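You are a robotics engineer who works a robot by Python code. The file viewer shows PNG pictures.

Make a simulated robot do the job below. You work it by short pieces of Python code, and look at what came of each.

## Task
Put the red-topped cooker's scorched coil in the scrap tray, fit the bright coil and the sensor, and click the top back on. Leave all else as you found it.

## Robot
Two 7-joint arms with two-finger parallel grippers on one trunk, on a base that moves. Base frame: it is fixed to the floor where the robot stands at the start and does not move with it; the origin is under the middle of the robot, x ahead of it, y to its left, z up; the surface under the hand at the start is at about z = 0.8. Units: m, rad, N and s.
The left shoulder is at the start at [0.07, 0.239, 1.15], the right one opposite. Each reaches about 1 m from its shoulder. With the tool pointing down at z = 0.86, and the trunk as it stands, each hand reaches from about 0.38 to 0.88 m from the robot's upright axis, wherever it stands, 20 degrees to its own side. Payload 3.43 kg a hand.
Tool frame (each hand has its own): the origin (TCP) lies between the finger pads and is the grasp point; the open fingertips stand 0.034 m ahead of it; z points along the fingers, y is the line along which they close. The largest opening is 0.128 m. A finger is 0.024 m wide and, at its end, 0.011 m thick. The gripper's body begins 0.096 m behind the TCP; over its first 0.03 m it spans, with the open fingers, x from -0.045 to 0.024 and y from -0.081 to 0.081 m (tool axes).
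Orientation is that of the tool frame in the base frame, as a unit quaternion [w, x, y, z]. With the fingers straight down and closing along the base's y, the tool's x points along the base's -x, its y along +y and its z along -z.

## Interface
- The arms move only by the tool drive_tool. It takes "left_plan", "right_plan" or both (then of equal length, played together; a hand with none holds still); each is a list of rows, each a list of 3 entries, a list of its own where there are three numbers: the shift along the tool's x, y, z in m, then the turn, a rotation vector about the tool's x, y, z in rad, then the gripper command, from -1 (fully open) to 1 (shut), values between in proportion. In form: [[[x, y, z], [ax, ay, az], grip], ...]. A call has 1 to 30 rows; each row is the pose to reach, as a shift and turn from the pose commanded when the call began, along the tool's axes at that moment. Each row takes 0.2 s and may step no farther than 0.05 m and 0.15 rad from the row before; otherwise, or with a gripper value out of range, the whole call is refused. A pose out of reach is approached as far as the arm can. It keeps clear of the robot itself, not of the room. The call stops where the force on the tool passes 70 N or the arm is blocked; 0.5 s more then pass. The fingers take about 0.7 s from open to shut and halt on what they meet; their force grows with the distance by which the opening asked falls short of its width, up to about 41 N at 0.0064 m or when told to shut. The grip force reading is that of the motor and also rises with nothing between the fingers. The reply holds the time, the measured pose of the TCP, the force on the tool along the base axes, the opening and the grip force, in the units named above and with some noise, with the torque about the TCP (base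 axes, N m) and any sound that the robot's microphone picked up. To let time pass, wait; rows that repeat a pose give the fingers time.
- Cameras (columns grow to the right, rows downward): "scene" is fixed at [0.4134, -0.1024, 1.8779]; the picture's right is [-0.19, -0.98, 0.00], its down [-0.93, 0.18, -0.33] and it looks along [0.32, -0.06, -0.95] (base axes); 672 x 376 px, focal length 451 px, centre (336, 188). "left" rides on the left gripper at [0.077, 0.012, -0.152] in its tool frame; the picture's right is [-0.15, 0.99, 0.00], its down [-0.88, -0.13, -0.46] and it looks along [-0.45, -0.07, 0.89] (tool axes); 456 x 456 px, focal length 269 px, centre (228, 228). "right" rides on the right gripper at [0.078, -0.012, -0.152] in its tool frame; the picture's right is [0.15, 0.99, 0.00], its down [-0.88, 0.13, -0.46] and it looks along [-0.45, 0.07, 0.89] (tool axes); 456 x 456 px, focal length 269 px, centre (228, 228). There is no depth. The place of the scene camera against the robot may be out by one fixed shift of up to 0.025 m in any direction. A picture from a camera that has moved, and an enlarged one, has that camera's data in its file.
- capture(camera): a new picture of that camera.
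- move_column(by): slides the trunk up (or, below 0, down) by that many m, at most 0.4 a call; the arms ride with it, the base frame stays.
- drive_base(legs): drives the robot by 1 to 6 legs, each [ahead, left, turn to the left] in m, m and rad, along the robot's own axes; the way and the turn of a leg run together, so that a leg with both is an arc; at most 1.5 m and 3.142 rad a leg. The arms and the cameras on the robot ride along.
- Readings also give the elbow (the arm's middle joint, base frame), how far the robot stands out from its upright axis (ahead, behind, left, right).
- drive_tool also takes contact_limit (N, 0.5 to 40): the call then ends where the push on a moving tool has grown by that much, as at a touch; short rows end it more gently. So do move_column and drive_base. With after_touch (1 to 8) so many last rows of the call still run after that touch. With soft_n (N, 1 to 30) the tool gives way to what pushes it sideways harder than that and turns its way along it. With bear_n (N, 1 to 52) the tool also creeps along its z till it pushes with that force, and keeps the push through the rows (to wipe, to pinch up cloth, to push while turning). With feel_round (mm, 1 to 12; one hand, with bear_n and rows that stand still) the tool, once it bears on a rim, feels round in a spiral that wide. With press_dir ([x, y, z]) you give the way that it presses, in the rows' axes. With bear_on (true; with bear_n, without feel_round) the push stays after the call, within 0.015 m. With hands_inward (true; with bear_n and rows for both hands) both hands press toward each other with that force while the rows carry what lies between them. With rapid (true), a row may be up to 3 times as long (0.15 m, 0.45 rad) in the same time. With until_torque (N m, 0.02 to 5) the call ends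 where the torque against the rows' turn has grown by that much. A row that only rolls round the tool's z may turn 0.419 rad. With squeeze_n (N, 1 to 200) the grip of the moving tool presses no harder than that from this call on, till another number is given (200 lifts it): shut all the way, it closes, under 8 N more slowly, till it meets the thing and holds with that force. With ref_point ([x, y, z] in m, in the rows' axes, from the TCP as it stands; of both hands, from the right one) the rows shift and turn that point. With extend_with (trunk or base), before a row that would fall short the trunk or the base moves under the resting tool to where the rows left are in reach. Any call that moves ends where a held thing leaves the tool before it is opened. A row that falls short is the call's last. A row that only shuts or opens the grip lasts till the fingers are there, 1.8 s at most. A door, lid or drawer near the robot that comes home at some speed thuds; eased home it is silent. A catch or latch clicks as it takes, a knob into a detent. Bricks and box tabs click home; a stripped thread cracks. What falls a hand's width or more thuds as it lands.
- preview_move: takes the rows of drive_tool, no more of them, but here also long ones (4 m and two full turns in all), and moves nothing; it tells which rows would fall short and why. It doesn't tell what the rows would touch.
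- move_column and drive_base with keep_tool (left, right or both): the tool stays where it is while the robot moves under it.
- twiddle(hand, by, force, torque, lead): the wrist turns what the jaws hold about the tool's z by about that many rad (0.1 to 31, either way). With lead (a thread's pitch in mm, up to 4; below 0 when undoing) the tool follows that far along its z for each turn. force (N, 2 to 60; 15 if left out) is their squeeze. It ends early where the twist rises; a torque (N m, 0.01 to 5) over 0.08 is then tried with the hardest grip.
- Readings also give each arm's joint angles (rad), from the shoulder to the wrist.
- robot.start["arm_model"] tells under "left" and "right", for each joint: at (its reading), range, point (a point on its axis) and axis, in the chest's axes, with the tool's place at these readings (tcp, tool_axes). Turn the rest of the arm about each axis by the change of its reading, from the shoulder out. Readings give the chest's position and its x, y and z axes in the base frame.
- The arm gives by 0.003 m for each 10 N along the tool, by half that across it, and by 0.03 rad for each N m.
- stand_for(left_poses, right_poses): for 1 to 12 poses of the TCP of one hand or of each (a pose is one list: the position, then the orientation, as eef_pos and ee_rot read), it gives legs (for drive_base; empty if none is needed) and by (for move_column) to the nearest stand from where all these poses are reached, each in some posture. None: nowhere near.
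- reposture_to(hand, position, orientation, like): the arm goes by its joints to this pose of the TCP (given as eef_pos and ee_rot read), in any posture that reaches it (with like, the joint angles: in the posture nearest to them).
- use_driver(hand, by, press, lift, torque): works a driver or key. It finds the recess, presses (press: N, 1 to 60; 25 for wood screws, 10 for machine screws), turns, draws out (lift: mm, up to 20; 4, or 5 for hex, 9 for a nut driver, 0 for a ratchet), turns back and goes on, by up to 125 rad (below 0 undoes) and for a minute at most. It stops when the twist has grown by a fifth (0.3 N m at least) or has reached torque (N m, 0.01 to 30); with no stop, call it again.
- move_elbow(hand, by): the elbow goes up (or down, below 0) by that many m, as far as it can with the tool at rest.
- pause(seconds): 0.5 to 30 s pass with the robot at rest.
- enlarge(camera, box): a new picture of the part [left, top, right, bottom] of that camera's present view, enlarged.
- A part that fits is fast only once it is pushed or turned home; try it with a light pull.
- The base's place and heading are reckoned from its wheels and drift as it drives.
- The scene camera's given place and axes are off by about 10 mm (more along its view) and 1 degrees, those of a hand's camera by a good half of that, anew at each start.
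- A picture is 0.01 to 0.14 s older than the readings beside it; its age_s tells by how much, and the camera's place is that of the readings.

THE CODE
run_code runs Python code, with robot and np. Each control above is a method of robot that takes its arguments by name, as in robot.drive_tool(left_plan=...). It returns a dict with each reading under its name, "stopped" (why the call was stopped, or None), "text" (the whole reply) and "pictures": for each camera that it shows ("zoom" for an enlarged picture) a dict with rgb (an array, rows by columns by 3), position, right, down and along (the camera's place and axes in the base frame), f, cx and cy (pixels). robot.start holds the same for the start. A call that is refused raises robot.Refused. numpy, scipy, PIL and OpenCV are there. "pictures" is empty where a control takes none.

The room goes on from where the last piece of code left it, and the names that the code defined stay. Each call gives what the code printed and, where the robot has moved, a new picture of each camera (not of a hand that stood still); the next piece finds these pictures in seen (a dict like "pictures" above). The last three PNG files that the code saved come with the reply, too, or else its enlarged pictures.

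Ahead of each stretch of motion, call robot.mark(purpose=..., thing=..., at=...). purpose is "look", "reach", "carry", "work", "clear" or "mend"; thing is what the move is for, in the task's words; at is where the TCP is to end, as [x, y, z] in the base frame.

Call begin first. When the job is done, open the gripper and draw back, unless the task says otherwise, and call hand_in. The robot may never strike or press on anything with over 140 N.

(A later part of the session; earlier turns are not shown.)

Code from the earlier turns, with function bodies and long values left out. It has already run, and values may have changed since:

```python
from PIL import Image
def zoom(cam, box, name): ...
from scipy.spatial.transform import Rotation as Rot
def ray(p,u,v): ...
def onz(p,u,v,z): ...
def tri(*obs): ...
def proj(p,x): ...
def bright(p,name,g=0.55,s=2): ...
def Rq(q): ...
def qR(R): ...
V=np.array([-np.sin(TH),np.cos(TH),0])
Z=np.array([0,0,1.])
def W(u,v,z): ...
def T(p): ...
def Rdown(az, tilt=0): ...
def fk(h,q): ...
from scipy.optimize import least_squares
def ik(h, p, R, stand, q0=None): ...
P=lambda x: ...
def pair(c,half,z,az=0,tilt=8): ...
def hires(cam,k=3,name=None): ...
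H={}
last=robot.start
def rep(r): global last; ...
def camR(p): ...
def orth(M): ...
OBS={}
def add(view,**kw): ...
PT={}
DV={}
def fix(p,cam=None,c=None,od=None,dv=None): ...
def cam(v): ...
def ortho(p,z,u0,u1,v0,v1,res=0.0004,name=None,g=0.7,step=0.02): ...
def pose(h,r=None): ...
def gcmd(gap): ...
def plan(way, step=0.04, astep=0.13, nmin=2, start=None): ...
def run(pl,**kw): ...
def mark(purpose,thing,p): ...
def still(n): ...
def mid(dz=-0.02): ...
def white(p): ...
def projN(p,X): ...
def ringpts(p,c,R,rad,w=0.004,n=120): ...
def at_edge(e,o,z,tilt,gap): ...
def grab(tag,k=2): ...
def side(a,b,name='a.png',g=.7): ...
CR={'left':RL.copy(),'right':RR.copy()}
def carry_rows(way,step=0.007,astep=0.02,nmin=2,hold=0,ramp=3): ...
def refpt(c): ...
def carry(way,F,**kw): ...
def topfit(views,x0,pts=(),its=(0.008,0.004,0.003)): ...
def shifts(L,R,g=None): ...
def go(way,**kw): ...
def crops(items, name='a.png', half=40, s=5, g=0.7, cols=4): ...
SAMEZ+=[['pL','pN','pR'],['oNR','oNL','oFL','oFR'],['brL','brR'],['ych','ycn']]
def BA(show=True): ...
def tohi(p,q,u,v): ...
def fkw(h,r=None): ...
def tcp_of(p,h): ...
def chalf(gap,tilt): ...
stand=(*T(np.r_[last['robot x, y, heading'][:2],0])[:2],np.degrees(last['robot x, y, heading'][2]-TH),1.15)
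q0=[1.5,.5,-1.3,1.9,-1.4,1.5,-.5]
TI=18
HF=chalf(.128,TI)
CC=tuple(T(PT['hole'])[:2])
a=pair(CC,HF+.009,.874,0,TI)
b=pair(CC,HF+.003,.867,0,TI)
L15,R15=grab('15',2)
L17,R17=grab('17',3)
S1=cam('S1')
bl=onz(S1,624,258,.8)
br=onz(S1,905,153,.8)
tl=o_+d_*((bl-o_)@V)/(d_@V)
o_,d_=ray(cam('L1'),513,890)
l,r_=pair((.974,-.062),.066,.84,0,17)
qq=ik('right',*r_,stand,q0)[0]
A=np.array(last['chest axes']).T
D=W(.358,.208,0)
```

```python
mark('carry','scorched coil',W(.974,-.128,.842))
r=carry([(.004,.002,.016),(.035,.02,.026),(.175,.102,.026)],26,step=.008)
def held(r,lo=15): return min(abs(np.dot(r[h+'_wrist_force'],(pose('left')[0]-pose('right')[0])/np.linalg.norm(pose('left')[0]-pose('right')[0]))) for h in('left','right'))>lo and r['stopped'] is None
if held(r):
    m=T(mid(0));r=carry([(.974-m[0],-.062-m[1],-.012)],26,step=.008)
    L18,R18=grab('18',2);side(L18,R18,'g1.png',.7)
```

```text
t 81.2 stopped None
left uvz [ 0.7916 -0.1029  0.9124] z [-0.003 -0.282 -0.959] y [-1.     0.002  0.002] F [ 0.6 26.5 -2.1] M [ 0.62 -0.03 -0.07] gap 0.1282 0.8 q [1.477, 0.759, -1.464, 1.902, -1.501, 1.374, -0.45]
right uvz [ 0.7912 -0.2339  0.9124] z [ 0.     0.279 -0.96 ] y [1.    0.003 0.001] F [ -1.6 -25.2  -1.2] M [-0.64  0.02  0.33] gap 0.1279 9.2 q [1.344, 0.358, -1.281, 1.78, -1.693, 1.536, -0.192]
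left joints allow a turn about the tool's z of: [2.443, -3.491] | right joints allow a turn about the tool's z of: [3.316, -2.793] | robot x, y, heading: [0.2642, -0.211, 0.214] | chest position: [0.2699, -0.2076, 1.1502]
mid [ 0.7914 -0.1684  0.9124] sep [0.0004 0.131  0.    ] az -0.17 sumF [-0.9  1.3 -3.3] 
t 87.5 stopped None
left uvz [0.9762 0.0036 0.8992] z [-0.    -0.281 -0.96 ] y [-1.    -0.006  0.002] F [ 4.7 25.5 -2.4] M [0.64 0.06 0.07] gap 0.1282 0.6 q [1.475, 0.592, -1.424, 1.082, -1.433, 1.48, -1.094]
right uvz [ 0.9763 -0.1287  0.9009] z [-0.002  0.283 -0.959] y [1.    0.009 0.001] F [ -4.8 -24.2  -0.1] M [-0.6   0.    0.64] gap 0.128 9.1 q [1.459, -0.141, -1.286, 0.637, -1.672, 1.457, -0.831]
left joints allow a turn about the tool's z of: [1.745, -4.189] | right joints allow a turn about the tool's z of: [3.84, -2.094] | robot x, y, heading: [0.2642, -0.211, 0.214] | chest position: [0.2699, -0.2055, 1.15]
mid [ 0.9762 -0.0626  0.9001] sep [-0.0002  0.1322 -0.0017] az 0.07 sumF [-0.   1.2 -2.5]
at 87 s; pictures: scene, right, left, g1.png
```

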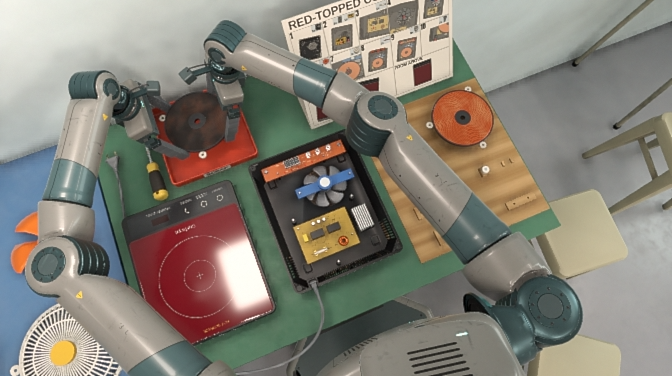

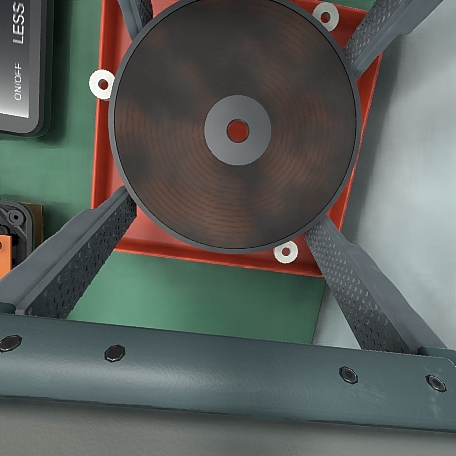

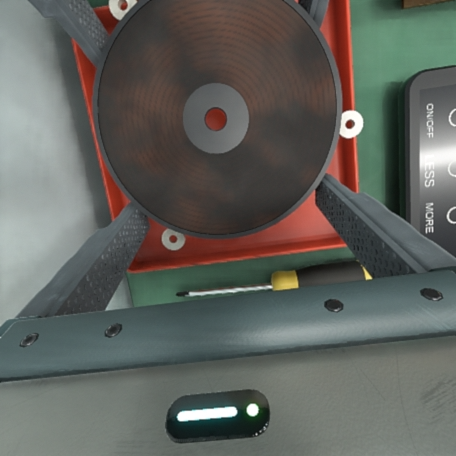

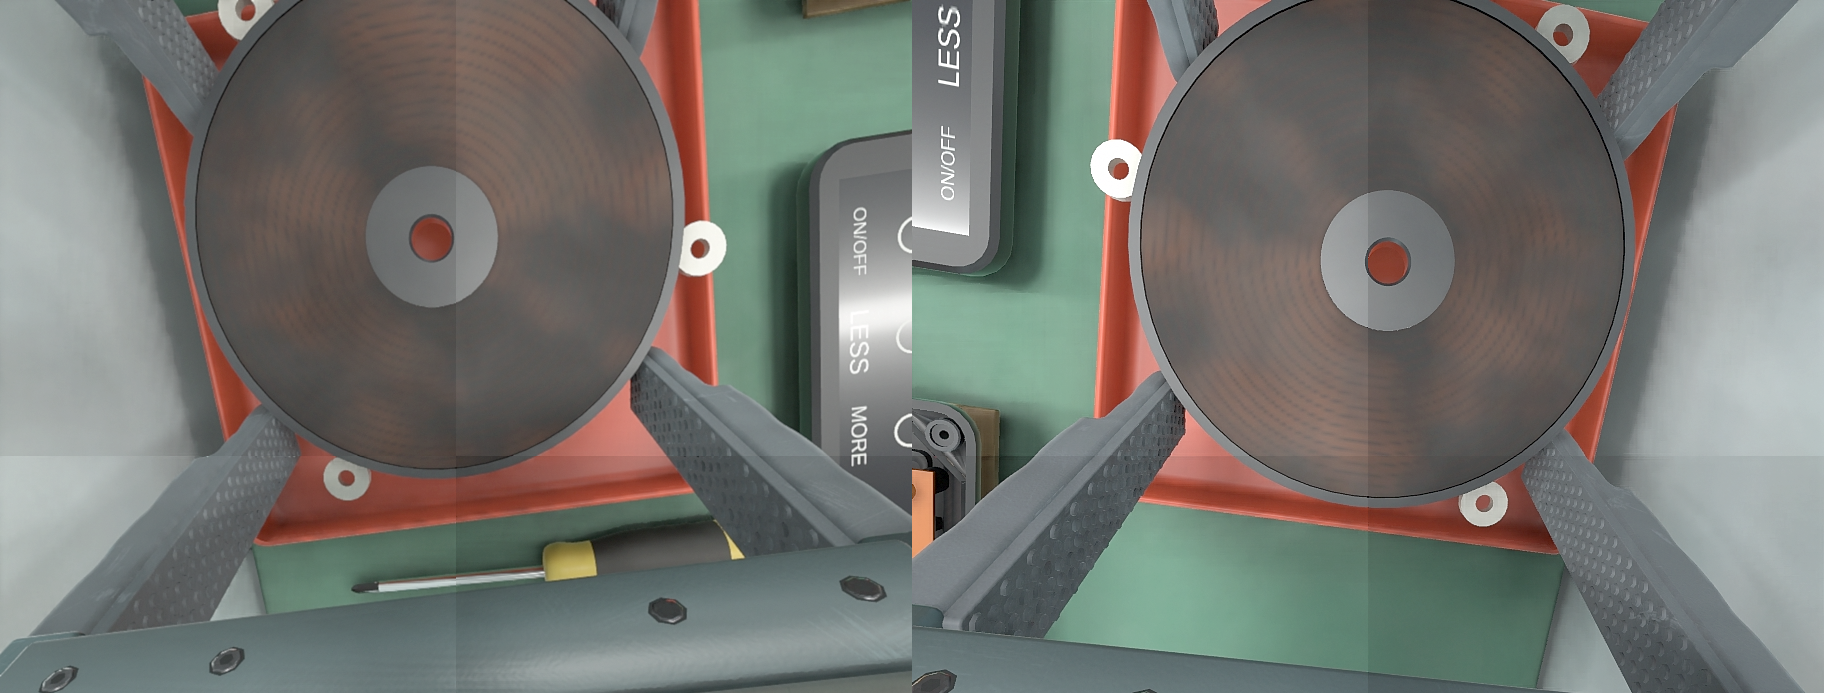

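```python
rim=[T(onz(L18,u,v,.837)) for u,v in((713,300),(167,200),(450,522))]+[T(onz(R18,1380-912,530,.837))];print(rim)
zp=zoom('scene',[272,190,384,275],'c.png');zp['cam']='scene';bright(zp,'c.png',.55)
assert abs(rim[0][0]-.862)<.006 and abs(rim[2][1]-.049)<.006
r=carry([(0,0,-.05)],24,step=.007)
if held(r): r=carry([(0,0,-.011)],22,step=.002,contact_limit=4)
```

```text
[array([ 0.8677, -0.0335,  0.837 ]), array([ 1.0864, -0.1052,  0.837 ]), array([0.9895, 0.0478, 0.837 ]), array([ 0.9948, -0.1687,  0.837 ])]
c.png (376, 672, 3) 1995.9 371.4 -8.8
t 89.9 stopped None
left uvz [0.9754 0.0035 0.8502] z [-0.    -0.284 -0.959] y [-1.    -0.007  0.002] F [ 5.  24.3 -2.3] M [0.6  0.01 0.11] gap 0.1282 1.1 q [1.407, 0.583, -1.433, 1.061, -1.457, 1.414, -1.122]
right uvz [ 0.9769 -0.1295  0.851 ] z [-0.003  0.284 -0.959] y [ 1.    0.01 -0.  ] F [ -6.4 -24.2  -0.2] M [-0.54  0.    0.68] gap 0.128 9.9 q [1.398, -0.154, -1.309, 0.597, -1.689, 1.393, -0.869]
left joints allow a turn about the tool's z of: [1.745, -4.189] | right joints allow a turn about the tool's z of: [3.84, -2.094] | robot x, y, heading: [0.2642, -0.211, 0.214] | chest position: [0.2699, -0.2055, 1.15]
mid [ 0.9761 -0.063   0.8506] sep [-0.0014  0.133  -0.0008] az 0.62 sumF [-1.4  0.1 -2.5] 
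t 91.9 stopped None
left uvz [0.9761 0.0034 0.8396] z [ 0.003 -0.284 -0.959] y [-1.    -0.008 -0.001] F [ 5.2 21.6  0.2] M [0.56 0.   0.14] gap 0.1282 1.6 q [1.393, 0.581, -1.433, 1.054, -1.461, 1.4, -1.129]
right uvz [ 0.9779 -0.1287  0.8409] z [-0.002  0.286 -0.958] y [1.    0.013 0.002] F [ -4.8 -22.1   0.4] M [-0.47  0.06  0.6 ] gap 0.128 8.9 q [1.384, -0.159, -1.312, 0.585, -1.693, 1.377, -0.881]
left joints allow a turn about the tool's z of: [1.745, -4.189] | right joints allow a turn about the tool's z of: [3.84, -2.094] | robot x, y, heading: [0.2642, -0.211, 0.214] | chest position: [0.2696, -0.2058, 1.1501]
mid [ 0.977  -0.0627  0.8402] sep [-0.0018  0.1321 -0.0013] az 0.79 sumF [ 0.4 -0.5  0.6]
at 92 s; pictures: scene, right, left, c.png
```

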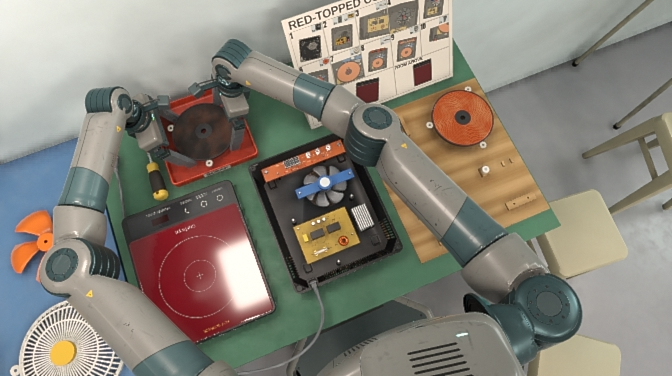

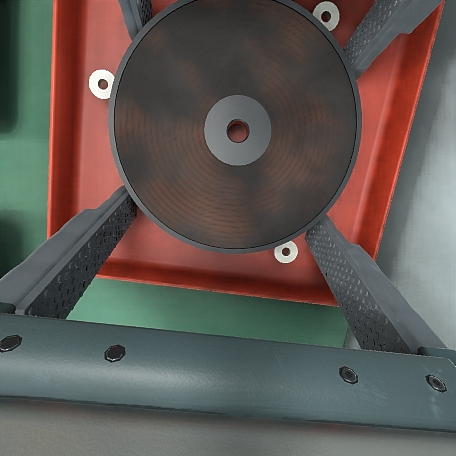

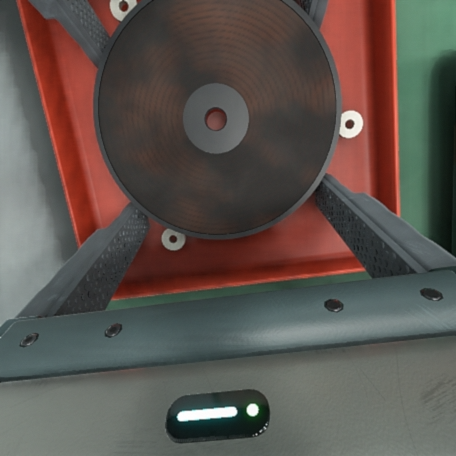

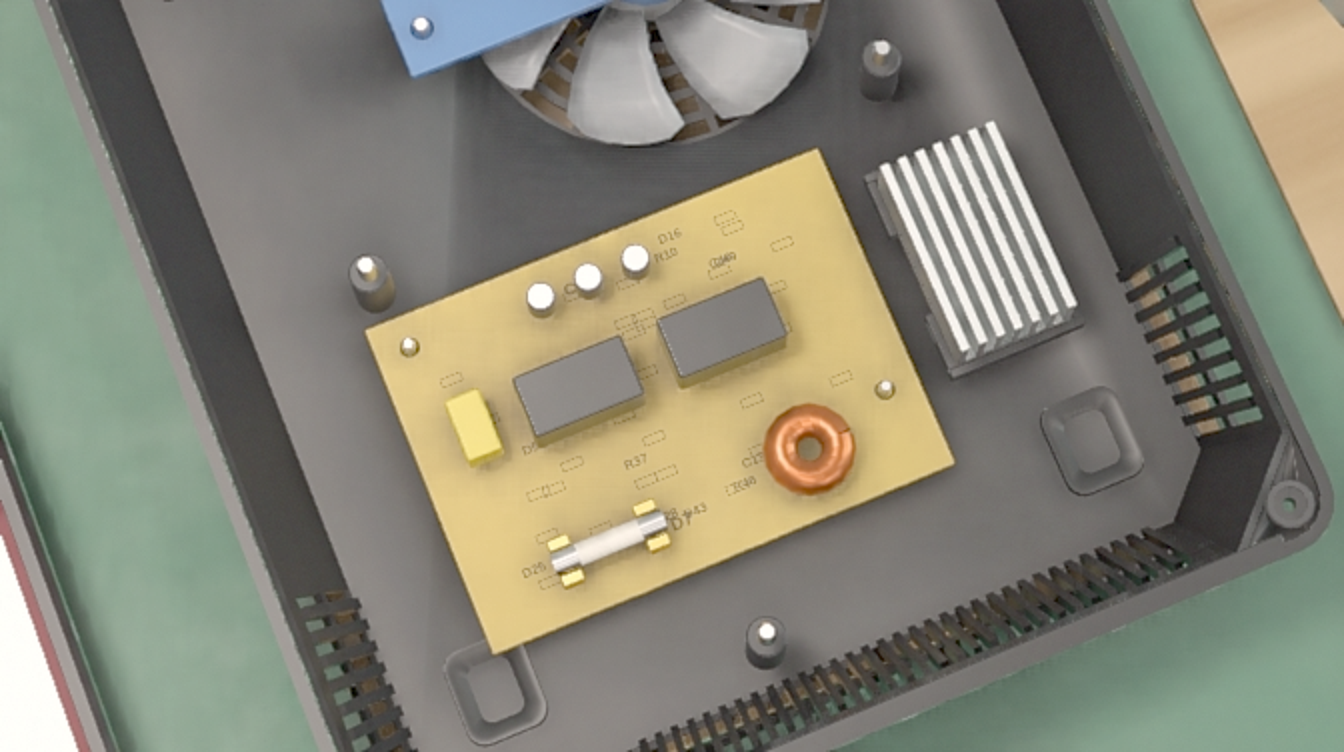

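```python
mark('clear','scorched coil',pose('right')[0]+W(0,-.02,.06))
seq=[(.003,.0003),(.006,.0007),(.009,.001),(.012,.001),(.015,.001),(.018,.001),(.021,.002),(.023,.008),(.025,.022),(.027,.042),(.028,.06)]
r=run(shifts([V*a+Z*b for a,b in seq],[-V*a+Z*b for a,b in seq]))
NC=tuple(T(PT['hub'])[:2])
e=[T(PT[k]) for k in('e2','e1','e3')];p_=[T(PT[k]) for k in('pL','pN','pR')]
def rigid2(A,B):
    A=np.array(A)[:,:2];B=np.array(B)[:,:2];a=A-A.mean(0);b=B-B.mean(0)
    th=np.arctan2((a[:,0]*b[:,1]-a[:,1]*b[:,0]).sum(),(a*b).sum());R=np.array([[np.cos(th),-np.sin(th)],[np.sin(th),np.cos(th)]])
    return np.degrees(th),(lambda x:R@(np.array(x)[:2]-A.mean(0))+B.mean(0)),(a@R.T-b)*1000
th,fn,res=rigid2(p_,e);print(th,fn(CC),NC,res)
for sv in(-.31,-.34,-.37):
  for k,(c_,z,az,hf,t) in dict(new=(NC,.852,20,.075,18),newup=(NC,.92,20,.085,18),cook=(CC,.867,0,.058,18),cookup=(CC,.91,0,.058,18),rest=((.645,.055),.845,0,.16,14)).items():
    l,r_=pair(c_,hf,z,az,t);s_=(.205,sv,0,1.15);a=ik('left',*l,s_,q0);b=ik('right',*r_,s_,q0)
    print(sv,k,'L',a[0].round(2),round(a[2],2),'R',b[0].round(2),round(b[2],2))
```

```text
t 95.6 stopped None
left uvz [0.9746 0.0185 0.8996] z [-0.002 -0.312 -0.95 ] y [-1.     0.007  0.   ] F [ 0.7 -0.4 -0.3] M [-0.03  0.01  0.01] gap 0.1279 0.0 q [1.463, 0.614, -1.401, 1.059, -1.415, 1.487, -1.154]
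right uvz [ 0.9732 -0.1462  0.9018] z [ 0.006  0.31  -0.951] y [ 1.    -0.003  0.005] F [0.9 0.6 1. ] M [-0.02 -0.02  0.02] gap 0.1259 0.1 q [1.44, -0.056, -1.29, 0.775, -1.656, 1.44, -0.771]
left joints allow a turn about the tool's z of: [1.745, -4.189] | right joints allow a turn about the tool's z of: [3.84, -2.094] | robot x, y, heading: [0.2642, -0.211, 0.214] | chest position: [0.2696, -0.2058, 1.15]
20.03236839172476 [ 0.7524 -0.7007] (np.float64(0.7511541093400722), np.float64(-0.6991413475548385)) [[-0.0305  0.1154]
 [-0.177   0.031 ]
 [ 0.2075 -0.1464]]
-0.31 new L [ 1.43 -0.29 -1.62  1.3  -1.81  1.24  0.39] 0.11 R [ 1.46  1.15 -1.61  1.52 -1.29  1.42 -1.6 ] 0.58
-0.31 newup L [ 1.58 -0.26 -1.61  1.36 -1.67  1.24  0.43] 0.14 R [ 1.65  1.16 -1.71  1.5  -1.22  1.52 -1.6 ] 0.49
-0.31 cook L [ 1.41  0.75 -1.59  2.4  -1.77  1.25  0.08] 0.12 R [ 1.45  0.53 -1.64  2.32 -1.8   1.24  0.24] 0.19
-0.31 cookup L [ 1.54  0.75 -1.59  2.41 -1.64  1.25  0.09] 0.1 R [ 1.56  0.53 -1.62  2.34 -1.69  1.23  0.26] 0.18
-0.31 rest L [ 0.95  1.53 -1.15  1.89 -1.42  1.32 -1.27] 0.63 R [ 1.47 -0.05 -1.68  1.77 -1.76  1.26  0.28] 0.35
-0.34 new L [ 1.44 -0.21 -1.63  1.4  -1.81  1.23  0.43] 0.19 R [ 1.45  1.13 -1.61  1.57 -1.3   1.41 -1.52] 0.6
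-0.34 newup L [ 1.59 -0.19 -1.62  1.46 -1.68  1.24  0.46] 0.21 R [ 1.64  1.14 -1.7   1.56 -1.22  1.5  -1.52] 0.51
-0.34 cook L [ 1.4   0.84 -1.57  2.41 -1.74  1.26 -0.  ] 0.1 R [ 1.47  0.44 -1.65  2.28 -1.81  1.24  0.29] 0.23
-0.34 cookup L [ 1.52  0.84 -1.57  2.42 -1.62  1.26  0.01] 0.09 R [ 1.57  0.44 -1.63  2.3  -1.7   1.22  0.3 ] 0.22
-0.34 rest L [ 0.89  1.55 -1.08  1.81 -1.39  1.33 -1.36] 0.68 R [ 1.45 -0.12 -1.66  1.69 -1.75  1.27  0.26] 0.28
-0.37 new L [ 1.45 -0.14 -1.64  1.5  -1.81  1.22  0.45] 0.26 R [ 1.45  1.11 -1.6   1.63 -1.32  1.39 -1.45] 0.62
-0.37 newup L [ 1.6  -0.12 -1.63  1.56 -1.68  1.23  0.48] 0.28 R [ 1.63  1.12 -1.68  1.62 -1.23  1.47 -1.45] 0.53
-0.37 cook L [ 1.38  0.93 -1.55  2.42 -1.72  1.26 -0.09] 0.1 R [ 1.48  0.36 -1.66  2.24 -1.81  1.23  0.33] 0.27
-0.37 cookup L [ 1.51  0.93 -1.56  2.43 -1.6   1.26 -0.07] 0.08 R [ 1.58  0.36 -1.64  2.25 -1.7   1.21  0.34] 0.26
-0.37 rest L [ 0.83  1.56 -1.03  1.73 -1.37  1.34 -1.45] 0.67 R [ 1.44 -0.19 -1.65  1.6  -1.75  1.28  0.23] 0.21
at 96 s; pictures: scene, right, left
```

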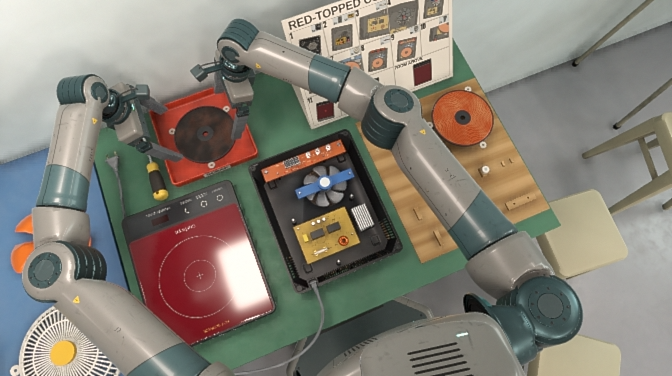

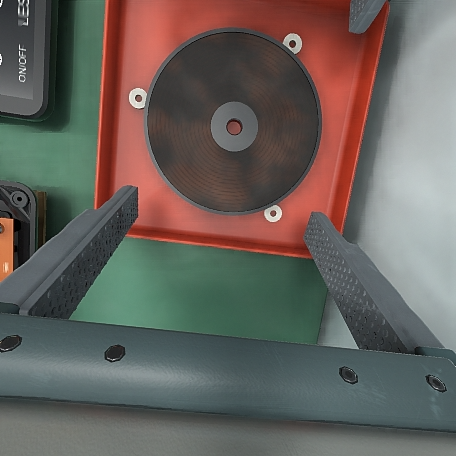

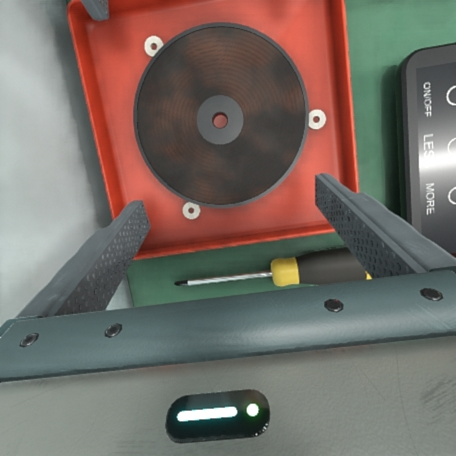

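```python
NC=(.7518,-.700)
wp=[pair((.84,-.09),.09,.93,0,TI),pair((.74,-.26),.092,.935,5,TI),pair((.74,-.49),.09,.925,15,TI),pair((NC[0]+.02,NC[1]+.075),HF+.011,.89,20,TI)]
mark('reach','bright coil',pair(NC,HF,.851,20,TI)[1][0])
r=go({'left':[(*w[0],-1) for w in wp],'right':[(*w[1],-1) for w in wp]},step=.042,check=True)
if r['stopped'] is None:
    r=rep(robot.drive_base(legs=[[-.02,-.075,0]]))
    for h in CR: CR[h]=Rot.from_euler('z',r['robot x, y, heading'][2]-.214).as_matrix()@CR[h]
    L19,R19=grab('19',3);side(L19,R19,'g2.png',.7)
    crops([(cam(v),proj(cam(v),PT[k]),v+' '+k) for v in('L19','R19') for k in('hub','e1','e2','e3')],'h.png')
```

```text
26 every row is in reach
t 102.2 stopped None
left uvz [ 0.7399 -0.5451  0.8898] z [ 0.102 -0.291 -0.951] y [-0.943 -0.334  0.001] F [-0.7  0.2 -0.9] M [0.   0.   0.01] gap 0.1279 0.1 q [1.466, -0.201, -1.541, 1.431, -1.806, 1.312, 0.408]
right uvz [ 0.8001 -0.7063  0.8896] z [-0.104  0.298 -0.949] y [0.942 0.335 0.002] F [ 0.1  0.5 -0.4] M [0.01 0.01 0.  ] gap 0.1259 0.0 q [1.199, 1.105, -1.117, 1.527, -1.424, 1.66, -1.499]
left joints allow a turn about the tool's z of: [3.316, -2.793] | right joints allow a turn about the tool's z of: [4.538, -1.396] | robot x, y, heading: [0.2642, -0.211, 0.214] | chest position: [0.27, -0.2117, 1.151]
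t 104.2 stopped None
left uvz [ 0.7211 -0.6175  0.8913] z [ 0.102 -0.291 -0.951] y [-0.943 -0.334  0.001] F [-1.  -0.4 -0.5] M [ 0.    0.   -0.04] gap 0.1279 0.1 q [1.466, -0.199, -1.541, 1.431, -1.806, 1.312, 0.408]
right uvz [ 0.7817 -0.7793  0.8883] z [-0.106  0.296 -0.949] y [0.941 0.338 0.   ] F [ 0.  -0.4  0.2] M [0.   0.   0.02] gap 0.1259 0.1 q [1.199, 1.103, -1.117, 1.527, -1.424, 1.66, -1.501]
robot x, y, heading: [0.2634, -0.2862, 0.213] | chest position: [0.2661, -0.2896, 1.1506]
at 104 s; pictures: scene, right, left, h.png
```

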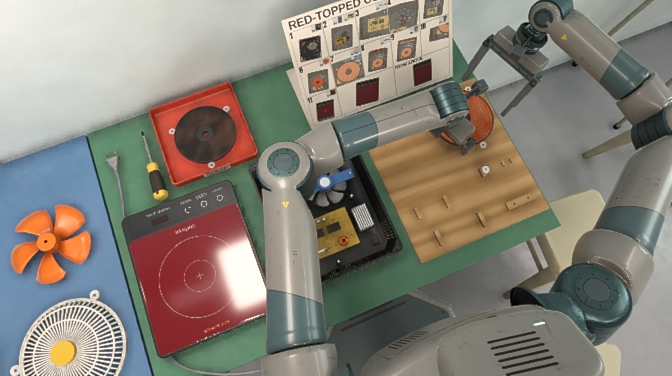

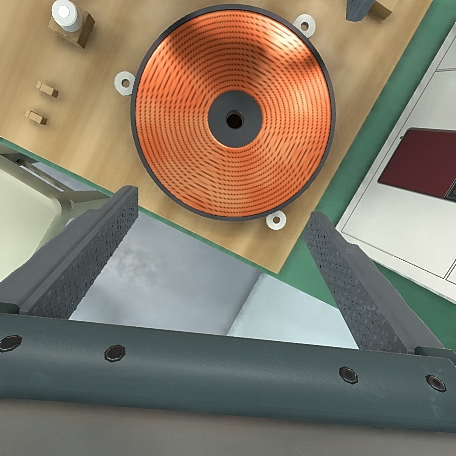

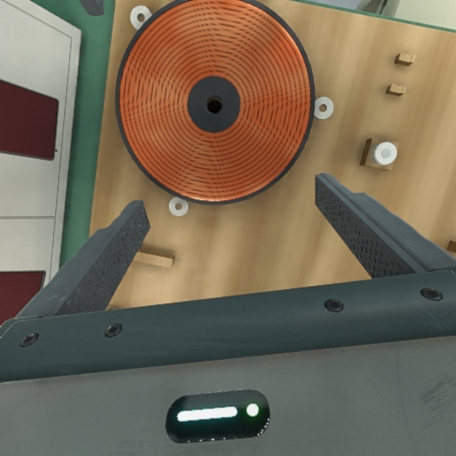

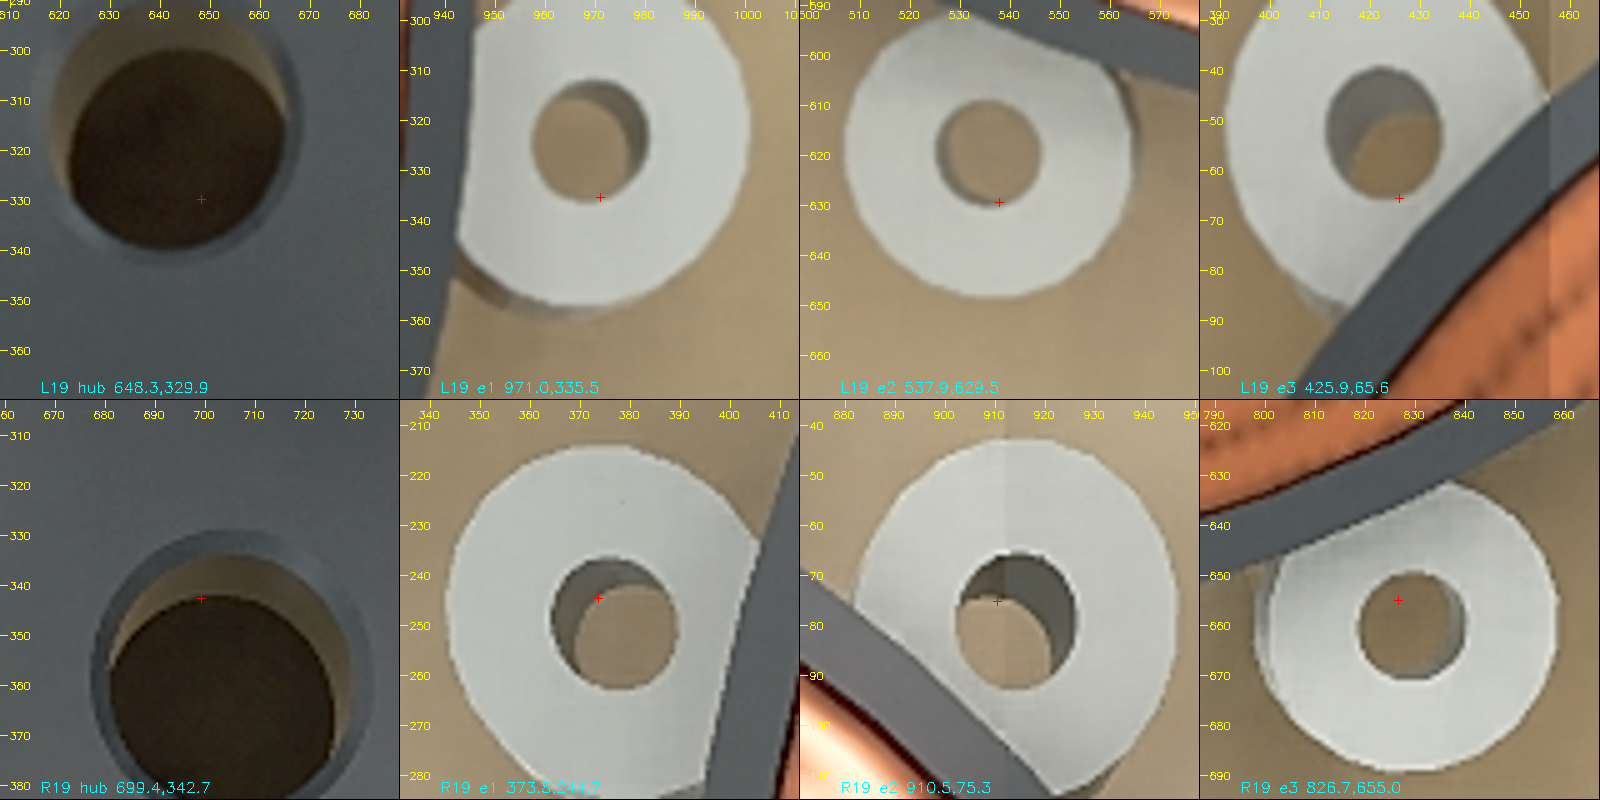

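```python
MOD={k:T(PT[k]-PT['hole']) for k in('eL','eN','eR','hole')}
def fit4(items,model,x0):
    def f(x):
        R=Rot.from_euler('z',x[3],degrees=True).as_matrix()
        return np.concatenate([proj(p,W(*(x[:3]+R@model[k])))-uv for p,ob in items for k,uv in ob.items()])
    s=least_squares(f,x0,x_scale=[.001]*3+[.3]);return s.x,round(float(s.fun.std()),2)
oL=dict(hole=(641.5,313),eN=(969,324.2),eL=(535.8,619.7),eR=(422.8,52.5));oR=dict(hole=(705.5,358.5),eN=(377,249.7),eL=(914.2,79.3),eR=(829.4,660))
xl,e1_=fit4([(L19,oL)],MOD,[*NC,.835,20]);xr,e2_=fit4([(R19,oR)],MOD,[*NC,.835,20]);print(xl,e1_,xr,e2_)
print(T(tcp_of(H['L19'],'left')),T(tcp_of(H['R19'],'right')))
for v,h in(('L14','left'),('R14','right')):
    print(fit4([(fix(H[v]),{k:OBS[(v,k)] for k in MOD})],MOD,[*CC,.853,0]))
```

```text
[ 0.7542 -0.7035  0.8332 20.045 ] 0.53 [ 0.7543 -0.7012  0.8337 20.0565] 0.24
[ 0.7222 -0.621   0.8906] [ 0.783  -0.7796  0.8895]
(array([ 0.6154, -0.2693,  0.8544,  0.0384]), 0.15)
(array([ 0.616 , -0.2699,  0.8549, -0.0899]), 0.12)
at 104 s; pictures: none, as the robot has not moved
```

```python
NC=(.7538,-.7018)
a=pair(NC,HF+.008,.853,20,TI);b=pair(NC,HF-.0005,.846,20,TI)
r=go({'left':[(*a[0],-1),(*b[0],-1)],'right':[(*a[1],-1),(*b[1],-1)]},step=.008,contact_limit=4)
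if r['stopped'] is None:
    r=run(still(5),bear_n=24,hands_inward=True,ref_point=refpt(mid()))
    mark('carry','bright coil',pair(CC,.066,.867,0,TI)[1][0])
    if held(r,12): r=carry([(0,0,.03)],26,step=.004)
L20,R20=grab('20',3);side(L20,R20,'g3.png',.7)
```

```text
t 107.0 stopped None
left uvz [ 0.7306 -0.636   0.8431] z [ 0.102 -0.291 -0.951] y [-0.943 -0.334  0.001] F [ 0.2 -0.5 -0.1] M [ 0.02 -0.    0.  ] gap 0.1279 0.0 q [1.403, -0.244, -1.59, 1.325, -1.847, 1.253, 0.356]
right uvz [ 0.7787 -0.7683  0.8469] z [-0.105  0.295 -0.95 ] y [0.941 0.338 0.001] F [ 0.1 -0.3 -0.1] M [-0.09 -0.   -0.01] gap 0.1259 0.0 q [1.131, 1.094, -1.131, 1.545, -1.454, 1.581, -1.497]
left joints allow a turn about the tool's z of: [3.316, -2.793] | right joints allow a turn about the tool's z of: [4.538, -1.396] | robot x, y, heading: [0.2634, -0.2862, 0.213] | chest position: [0.2661, -0.2897, 1.1506]
t 108.2 stopped None
left uvz [ 0.7314 -0.6404  0.8436] z [ 0.094 -0.274 -0.957] y [-0.942 -0.336  0.003] F [-9.  20.   1.2] M [ 0.36  0.21 -0.09] gap 0.1281 0.7 q [1.405, -0.269, -1.588, 1.276, -1.827, 1.269, 0.33]
right uvz [ 0.7754 -0.7663  0.8482] z [-0.092  0.276 -0.957] y [0.945 0.326 0.003] F [  7.8 -20.   -1.7] M [-0.51 -0.22 -0.07] gap 0.1273 6.3 q [1.131, 1.1, -1.133, 1.578, -1.477, 1.574, -1.463]
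left_mean force: [-8.94, 13.31, 1.23] | right_mean force: [8.38, -12.93, -0.7] | left joints allow a turn about the tool's z of: [3.316, -2.793] | right joints allow a turn about the tool's z of: [4.363, -1.396] | robot x, y, heading: [0.2634, -0.2863, 0.213] | chest position: [0.2659, -0.2899, 1.1506]
t 110.7 stopped None
left uvz [ 0.733  -0.6416  0.8734] z [ 0.092 -0.267 -0.959] y [-0.943 -0.334  0.002] F [-10.6  23.2  -1. ] M [ 0.5   0.25 -0.05] gap 0.1282 1.3 q [1.447, -0.272, -1.557, 1.283, -1.792, 1.307, 0.33]
right uvz [ 0.7754 -0.7656  0.8778] z [-0.089  0.273 -0.958] y [0.946 0.324 0.005] F [ 10.  -23.1  -0.8] M [-0.55 -0.28 -0.14] gap 0.1277 8.5 q [1.173, 1.107, -1.114, 1.595, -1.459, 1.625, -1.435]
left joints allow a turn about the tool's z of: [3.316, -2.793] | right joints allow a turn about the tool's z of: [4.363, -1.571] | robot x, y, heading: [0.2634, -0.2862, 0.213] | chest position: [0.2663, -0.2899, 1.1506]
mid [ 0.7542 -0.7036  0.8756] sep [-0.0424  0.1241 -0.0044] az 18.87 sumF [-0.6  0.  -1.8]
at 111 s; pictures: scene, right, left
```

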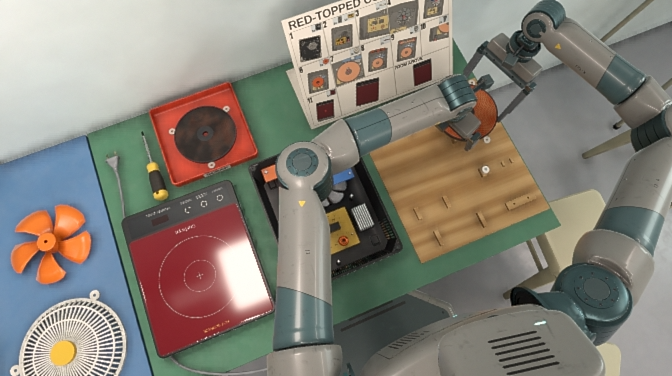

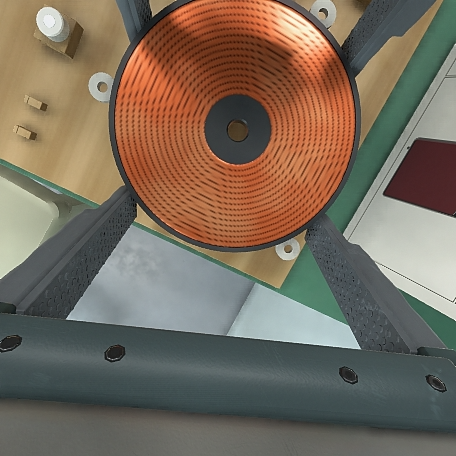

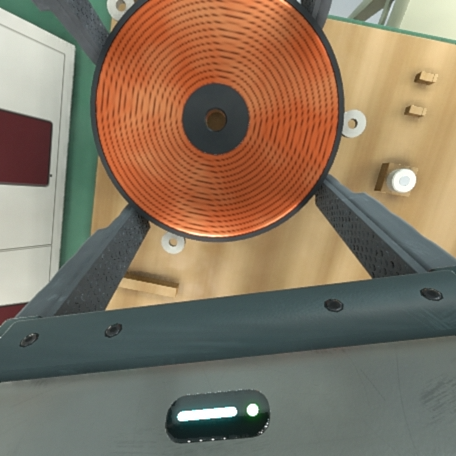

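```python
r=carry([(-.012,.02,.018,-1),(-.075,.21,.034,-11)],27,step=.0085)
if held(r):
    m=T(mid(0));r=carry([((CC[0]-m[0])*.8,(CC[1]-m[1])*.8,0,-7.5),(CC[0]-m[0],CC[1]-m[1],.897-m[2],-9)],27,step=.0085)
L21,R21=grab('21',3);side(L21,R21,'g4.png',.6)
```

```text
t 117.4 stopped None
left uvz [ 0.6683 -0.4269  0.9067] z [ 0.046 -0.288 -0.957] y [-0.987 -0.163  0.002] F [-1.1 13.8 -0.5] M [0.27 0.03 0.08] gap 0.1282 0.9 q [1.478, 0.243, -1.515, 2.018, -1.744, 1.36, 0.367]
right uvz [ 0.6896 -0.5573  0.9121] z [-0.044  0.296 -0.954] y [0.989 0.15  0.001] F [  1.1 -14.1  -1.8] M [-0.38 -0.07  0.09] gap 0.128 9.4 q [1.187, 0.963, -1.107, 2.143, -1.513, 1.553, -0.583]
left joints allow a turn about the tool's z of: [3.316, -2.793] | right joints allow a turn about the tool's z of: [3.491, -2.269] | robot x, y, heading: [0.2634, -0.2863, 0.213] | chest position: [0.2649, -0.2882, 1.1516]
mid [ 0.679  -0.4921  0.9094] sep [-0.0213  0.1304 -0.0054] az 9.27 sumF [ 0.  -0.3 -2.3]
at 117 s; pictures: scene, right, left
```

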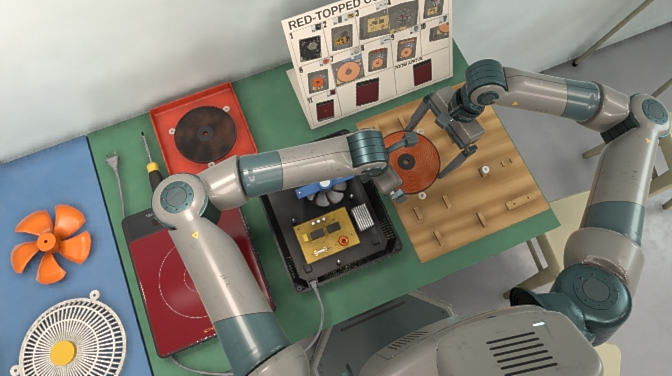

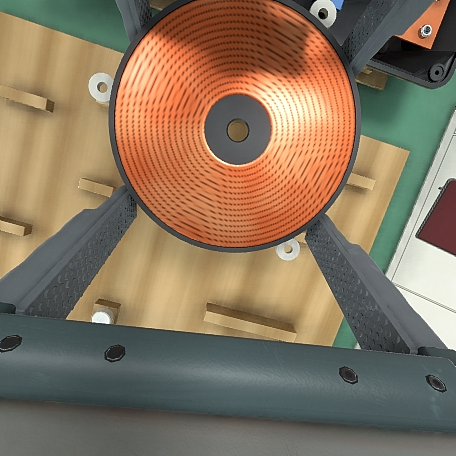

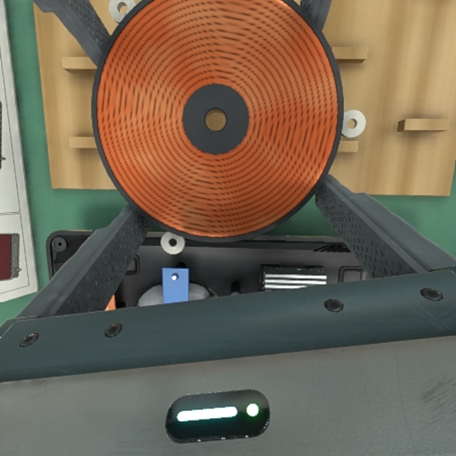

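```python
m=T(mid(0));r=carry([((CC[0]-m[0])*.52,(CC[1]-m[1])*.52,0,-4.7)],32,step=.0055,ramp=6)
if held(r,18):
    m=T(mid(0));r=carry([((CC[0]-m[0])*.75,(CC[1]-m[1])*.75,-.003,-3.3),(CC[0]-m[0],CC[1]-m[1],.895-m[2],-4.3)],30,step=.0055,ramp=6)
L22,R22=grab('22',3);side(L22,R22,'g5.png',.6)
```

```text
t 123.2 stopped None
left uvz [ 0.6418 -0.3107  0.9063] z [ 0.016 -0.279 -0.96 ] y [-0.997 -0.075  0.006] F [-0.5 31.2 -1.7] M [0.65 0.1  0.04] gap 0.1282 0.9 q [1.463, 0.52, -1.496, 2.248, -1.695, 1.37, 0.227]
right uvz [ 0.6515 -0.4432  0.9119] z [-0.021  0.281 -0.96 ] y [ 0.998  0.068 -0.002] F [  0.4 -32.    0.7] M [-0.76 -0.09  0.08] gap 0.128 9.4 q [1.218, 0.707, -1.166, 2.274, -1.634, 1.587, -0.129]
left joints allow a turn about the tool's z of: [3.142, -2.793] | right joints allow a turn about the tool's z of: [3.142, -2.793] | robot x, y, heading: [0.2634, -0.2862, 0.213] | chest position: [0.2651, -0.2865, 1.1511]
mid [ 0.6467 -0.377   0.9091] sep [-0.0097  0.1325 -0.0056] az 4.19 sumF [-0.2 -0.8 -1. ] 
t 128.7 stopped None
left uvz [ 0.6135 -0.2028  0.8922] z [ 0.001 -0.28  -0.96 ] y [-1.    -0.006  0.   ] F [ 0.7 31.3 -1.4] M [ 0.64 -0.    0.09] gap 0.1282 1.7 q [1.408, 0.822, -1.478, 2.4, -1.67, 1.349, 0.0]
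right uvz [ 0.6157 -0.3338  0.8984] z [ 0.004  0.278 -0.96 ] y [ 1.    -0.005  0.003] F [ -0.8 -30.4  -0.9] M [-0.74 -0.02  0.07] gap 0.128 8.9 q [1.22, 0.424, -1.255, 2.29, -1.78, 1.627, 0.215]
left joints allow a turn about the tool's z of: [2.967, -2.967] | right joints allow a turn about the tool's z of: [2.793, -3.316] | robot x, y, heading: [0.2634, -0.2862, 0.213] | chest position: [0.2643, -0.2847, 1.151]
mid [ 0.6146 -0.2683  0.8953] sep [-0.0022  0.1309 -0.0062] az 0.95 sumF [-0.1  0.9 -2.3]
at 129 s; pictures: scene, right, left
```

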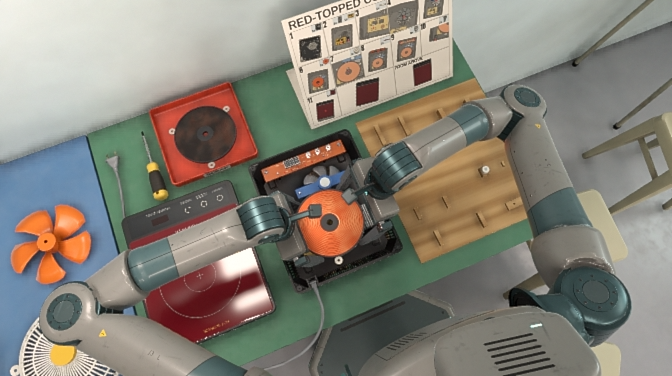

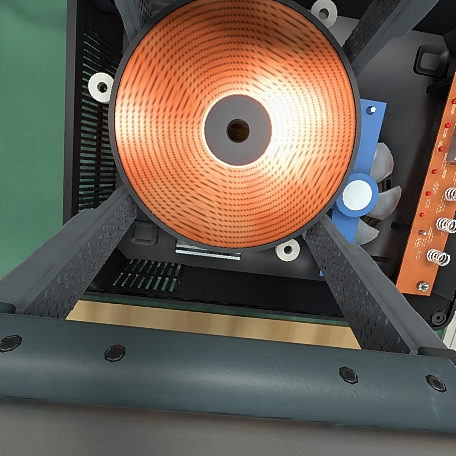

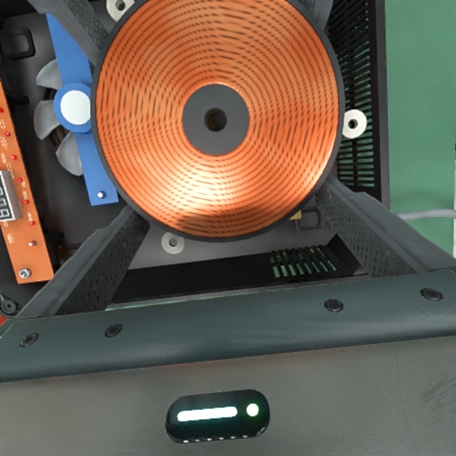

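```python
L14=cam('L14');R14=cam('R14')
def up(p,name,g=.6,h=1000): Image.fromarray((255*(p['rgb'][:h]/255.)**g).astype(np.uint8)).save(name)
up(L22,'l22.png');up(R22,'r22.png',h=1050)
xg=np.array([.6146,-.2683,.8825])
crops([(p,proj(p,W(*(xg+MOD[k]))),v+' '+k) for v,p in(('L22',L22),('R22',R22)) for k in('hole','eN','eL','eR')],'h22.png')
```

```text
at 129 s; pictures: l22.png, r22.png, h22.png
```

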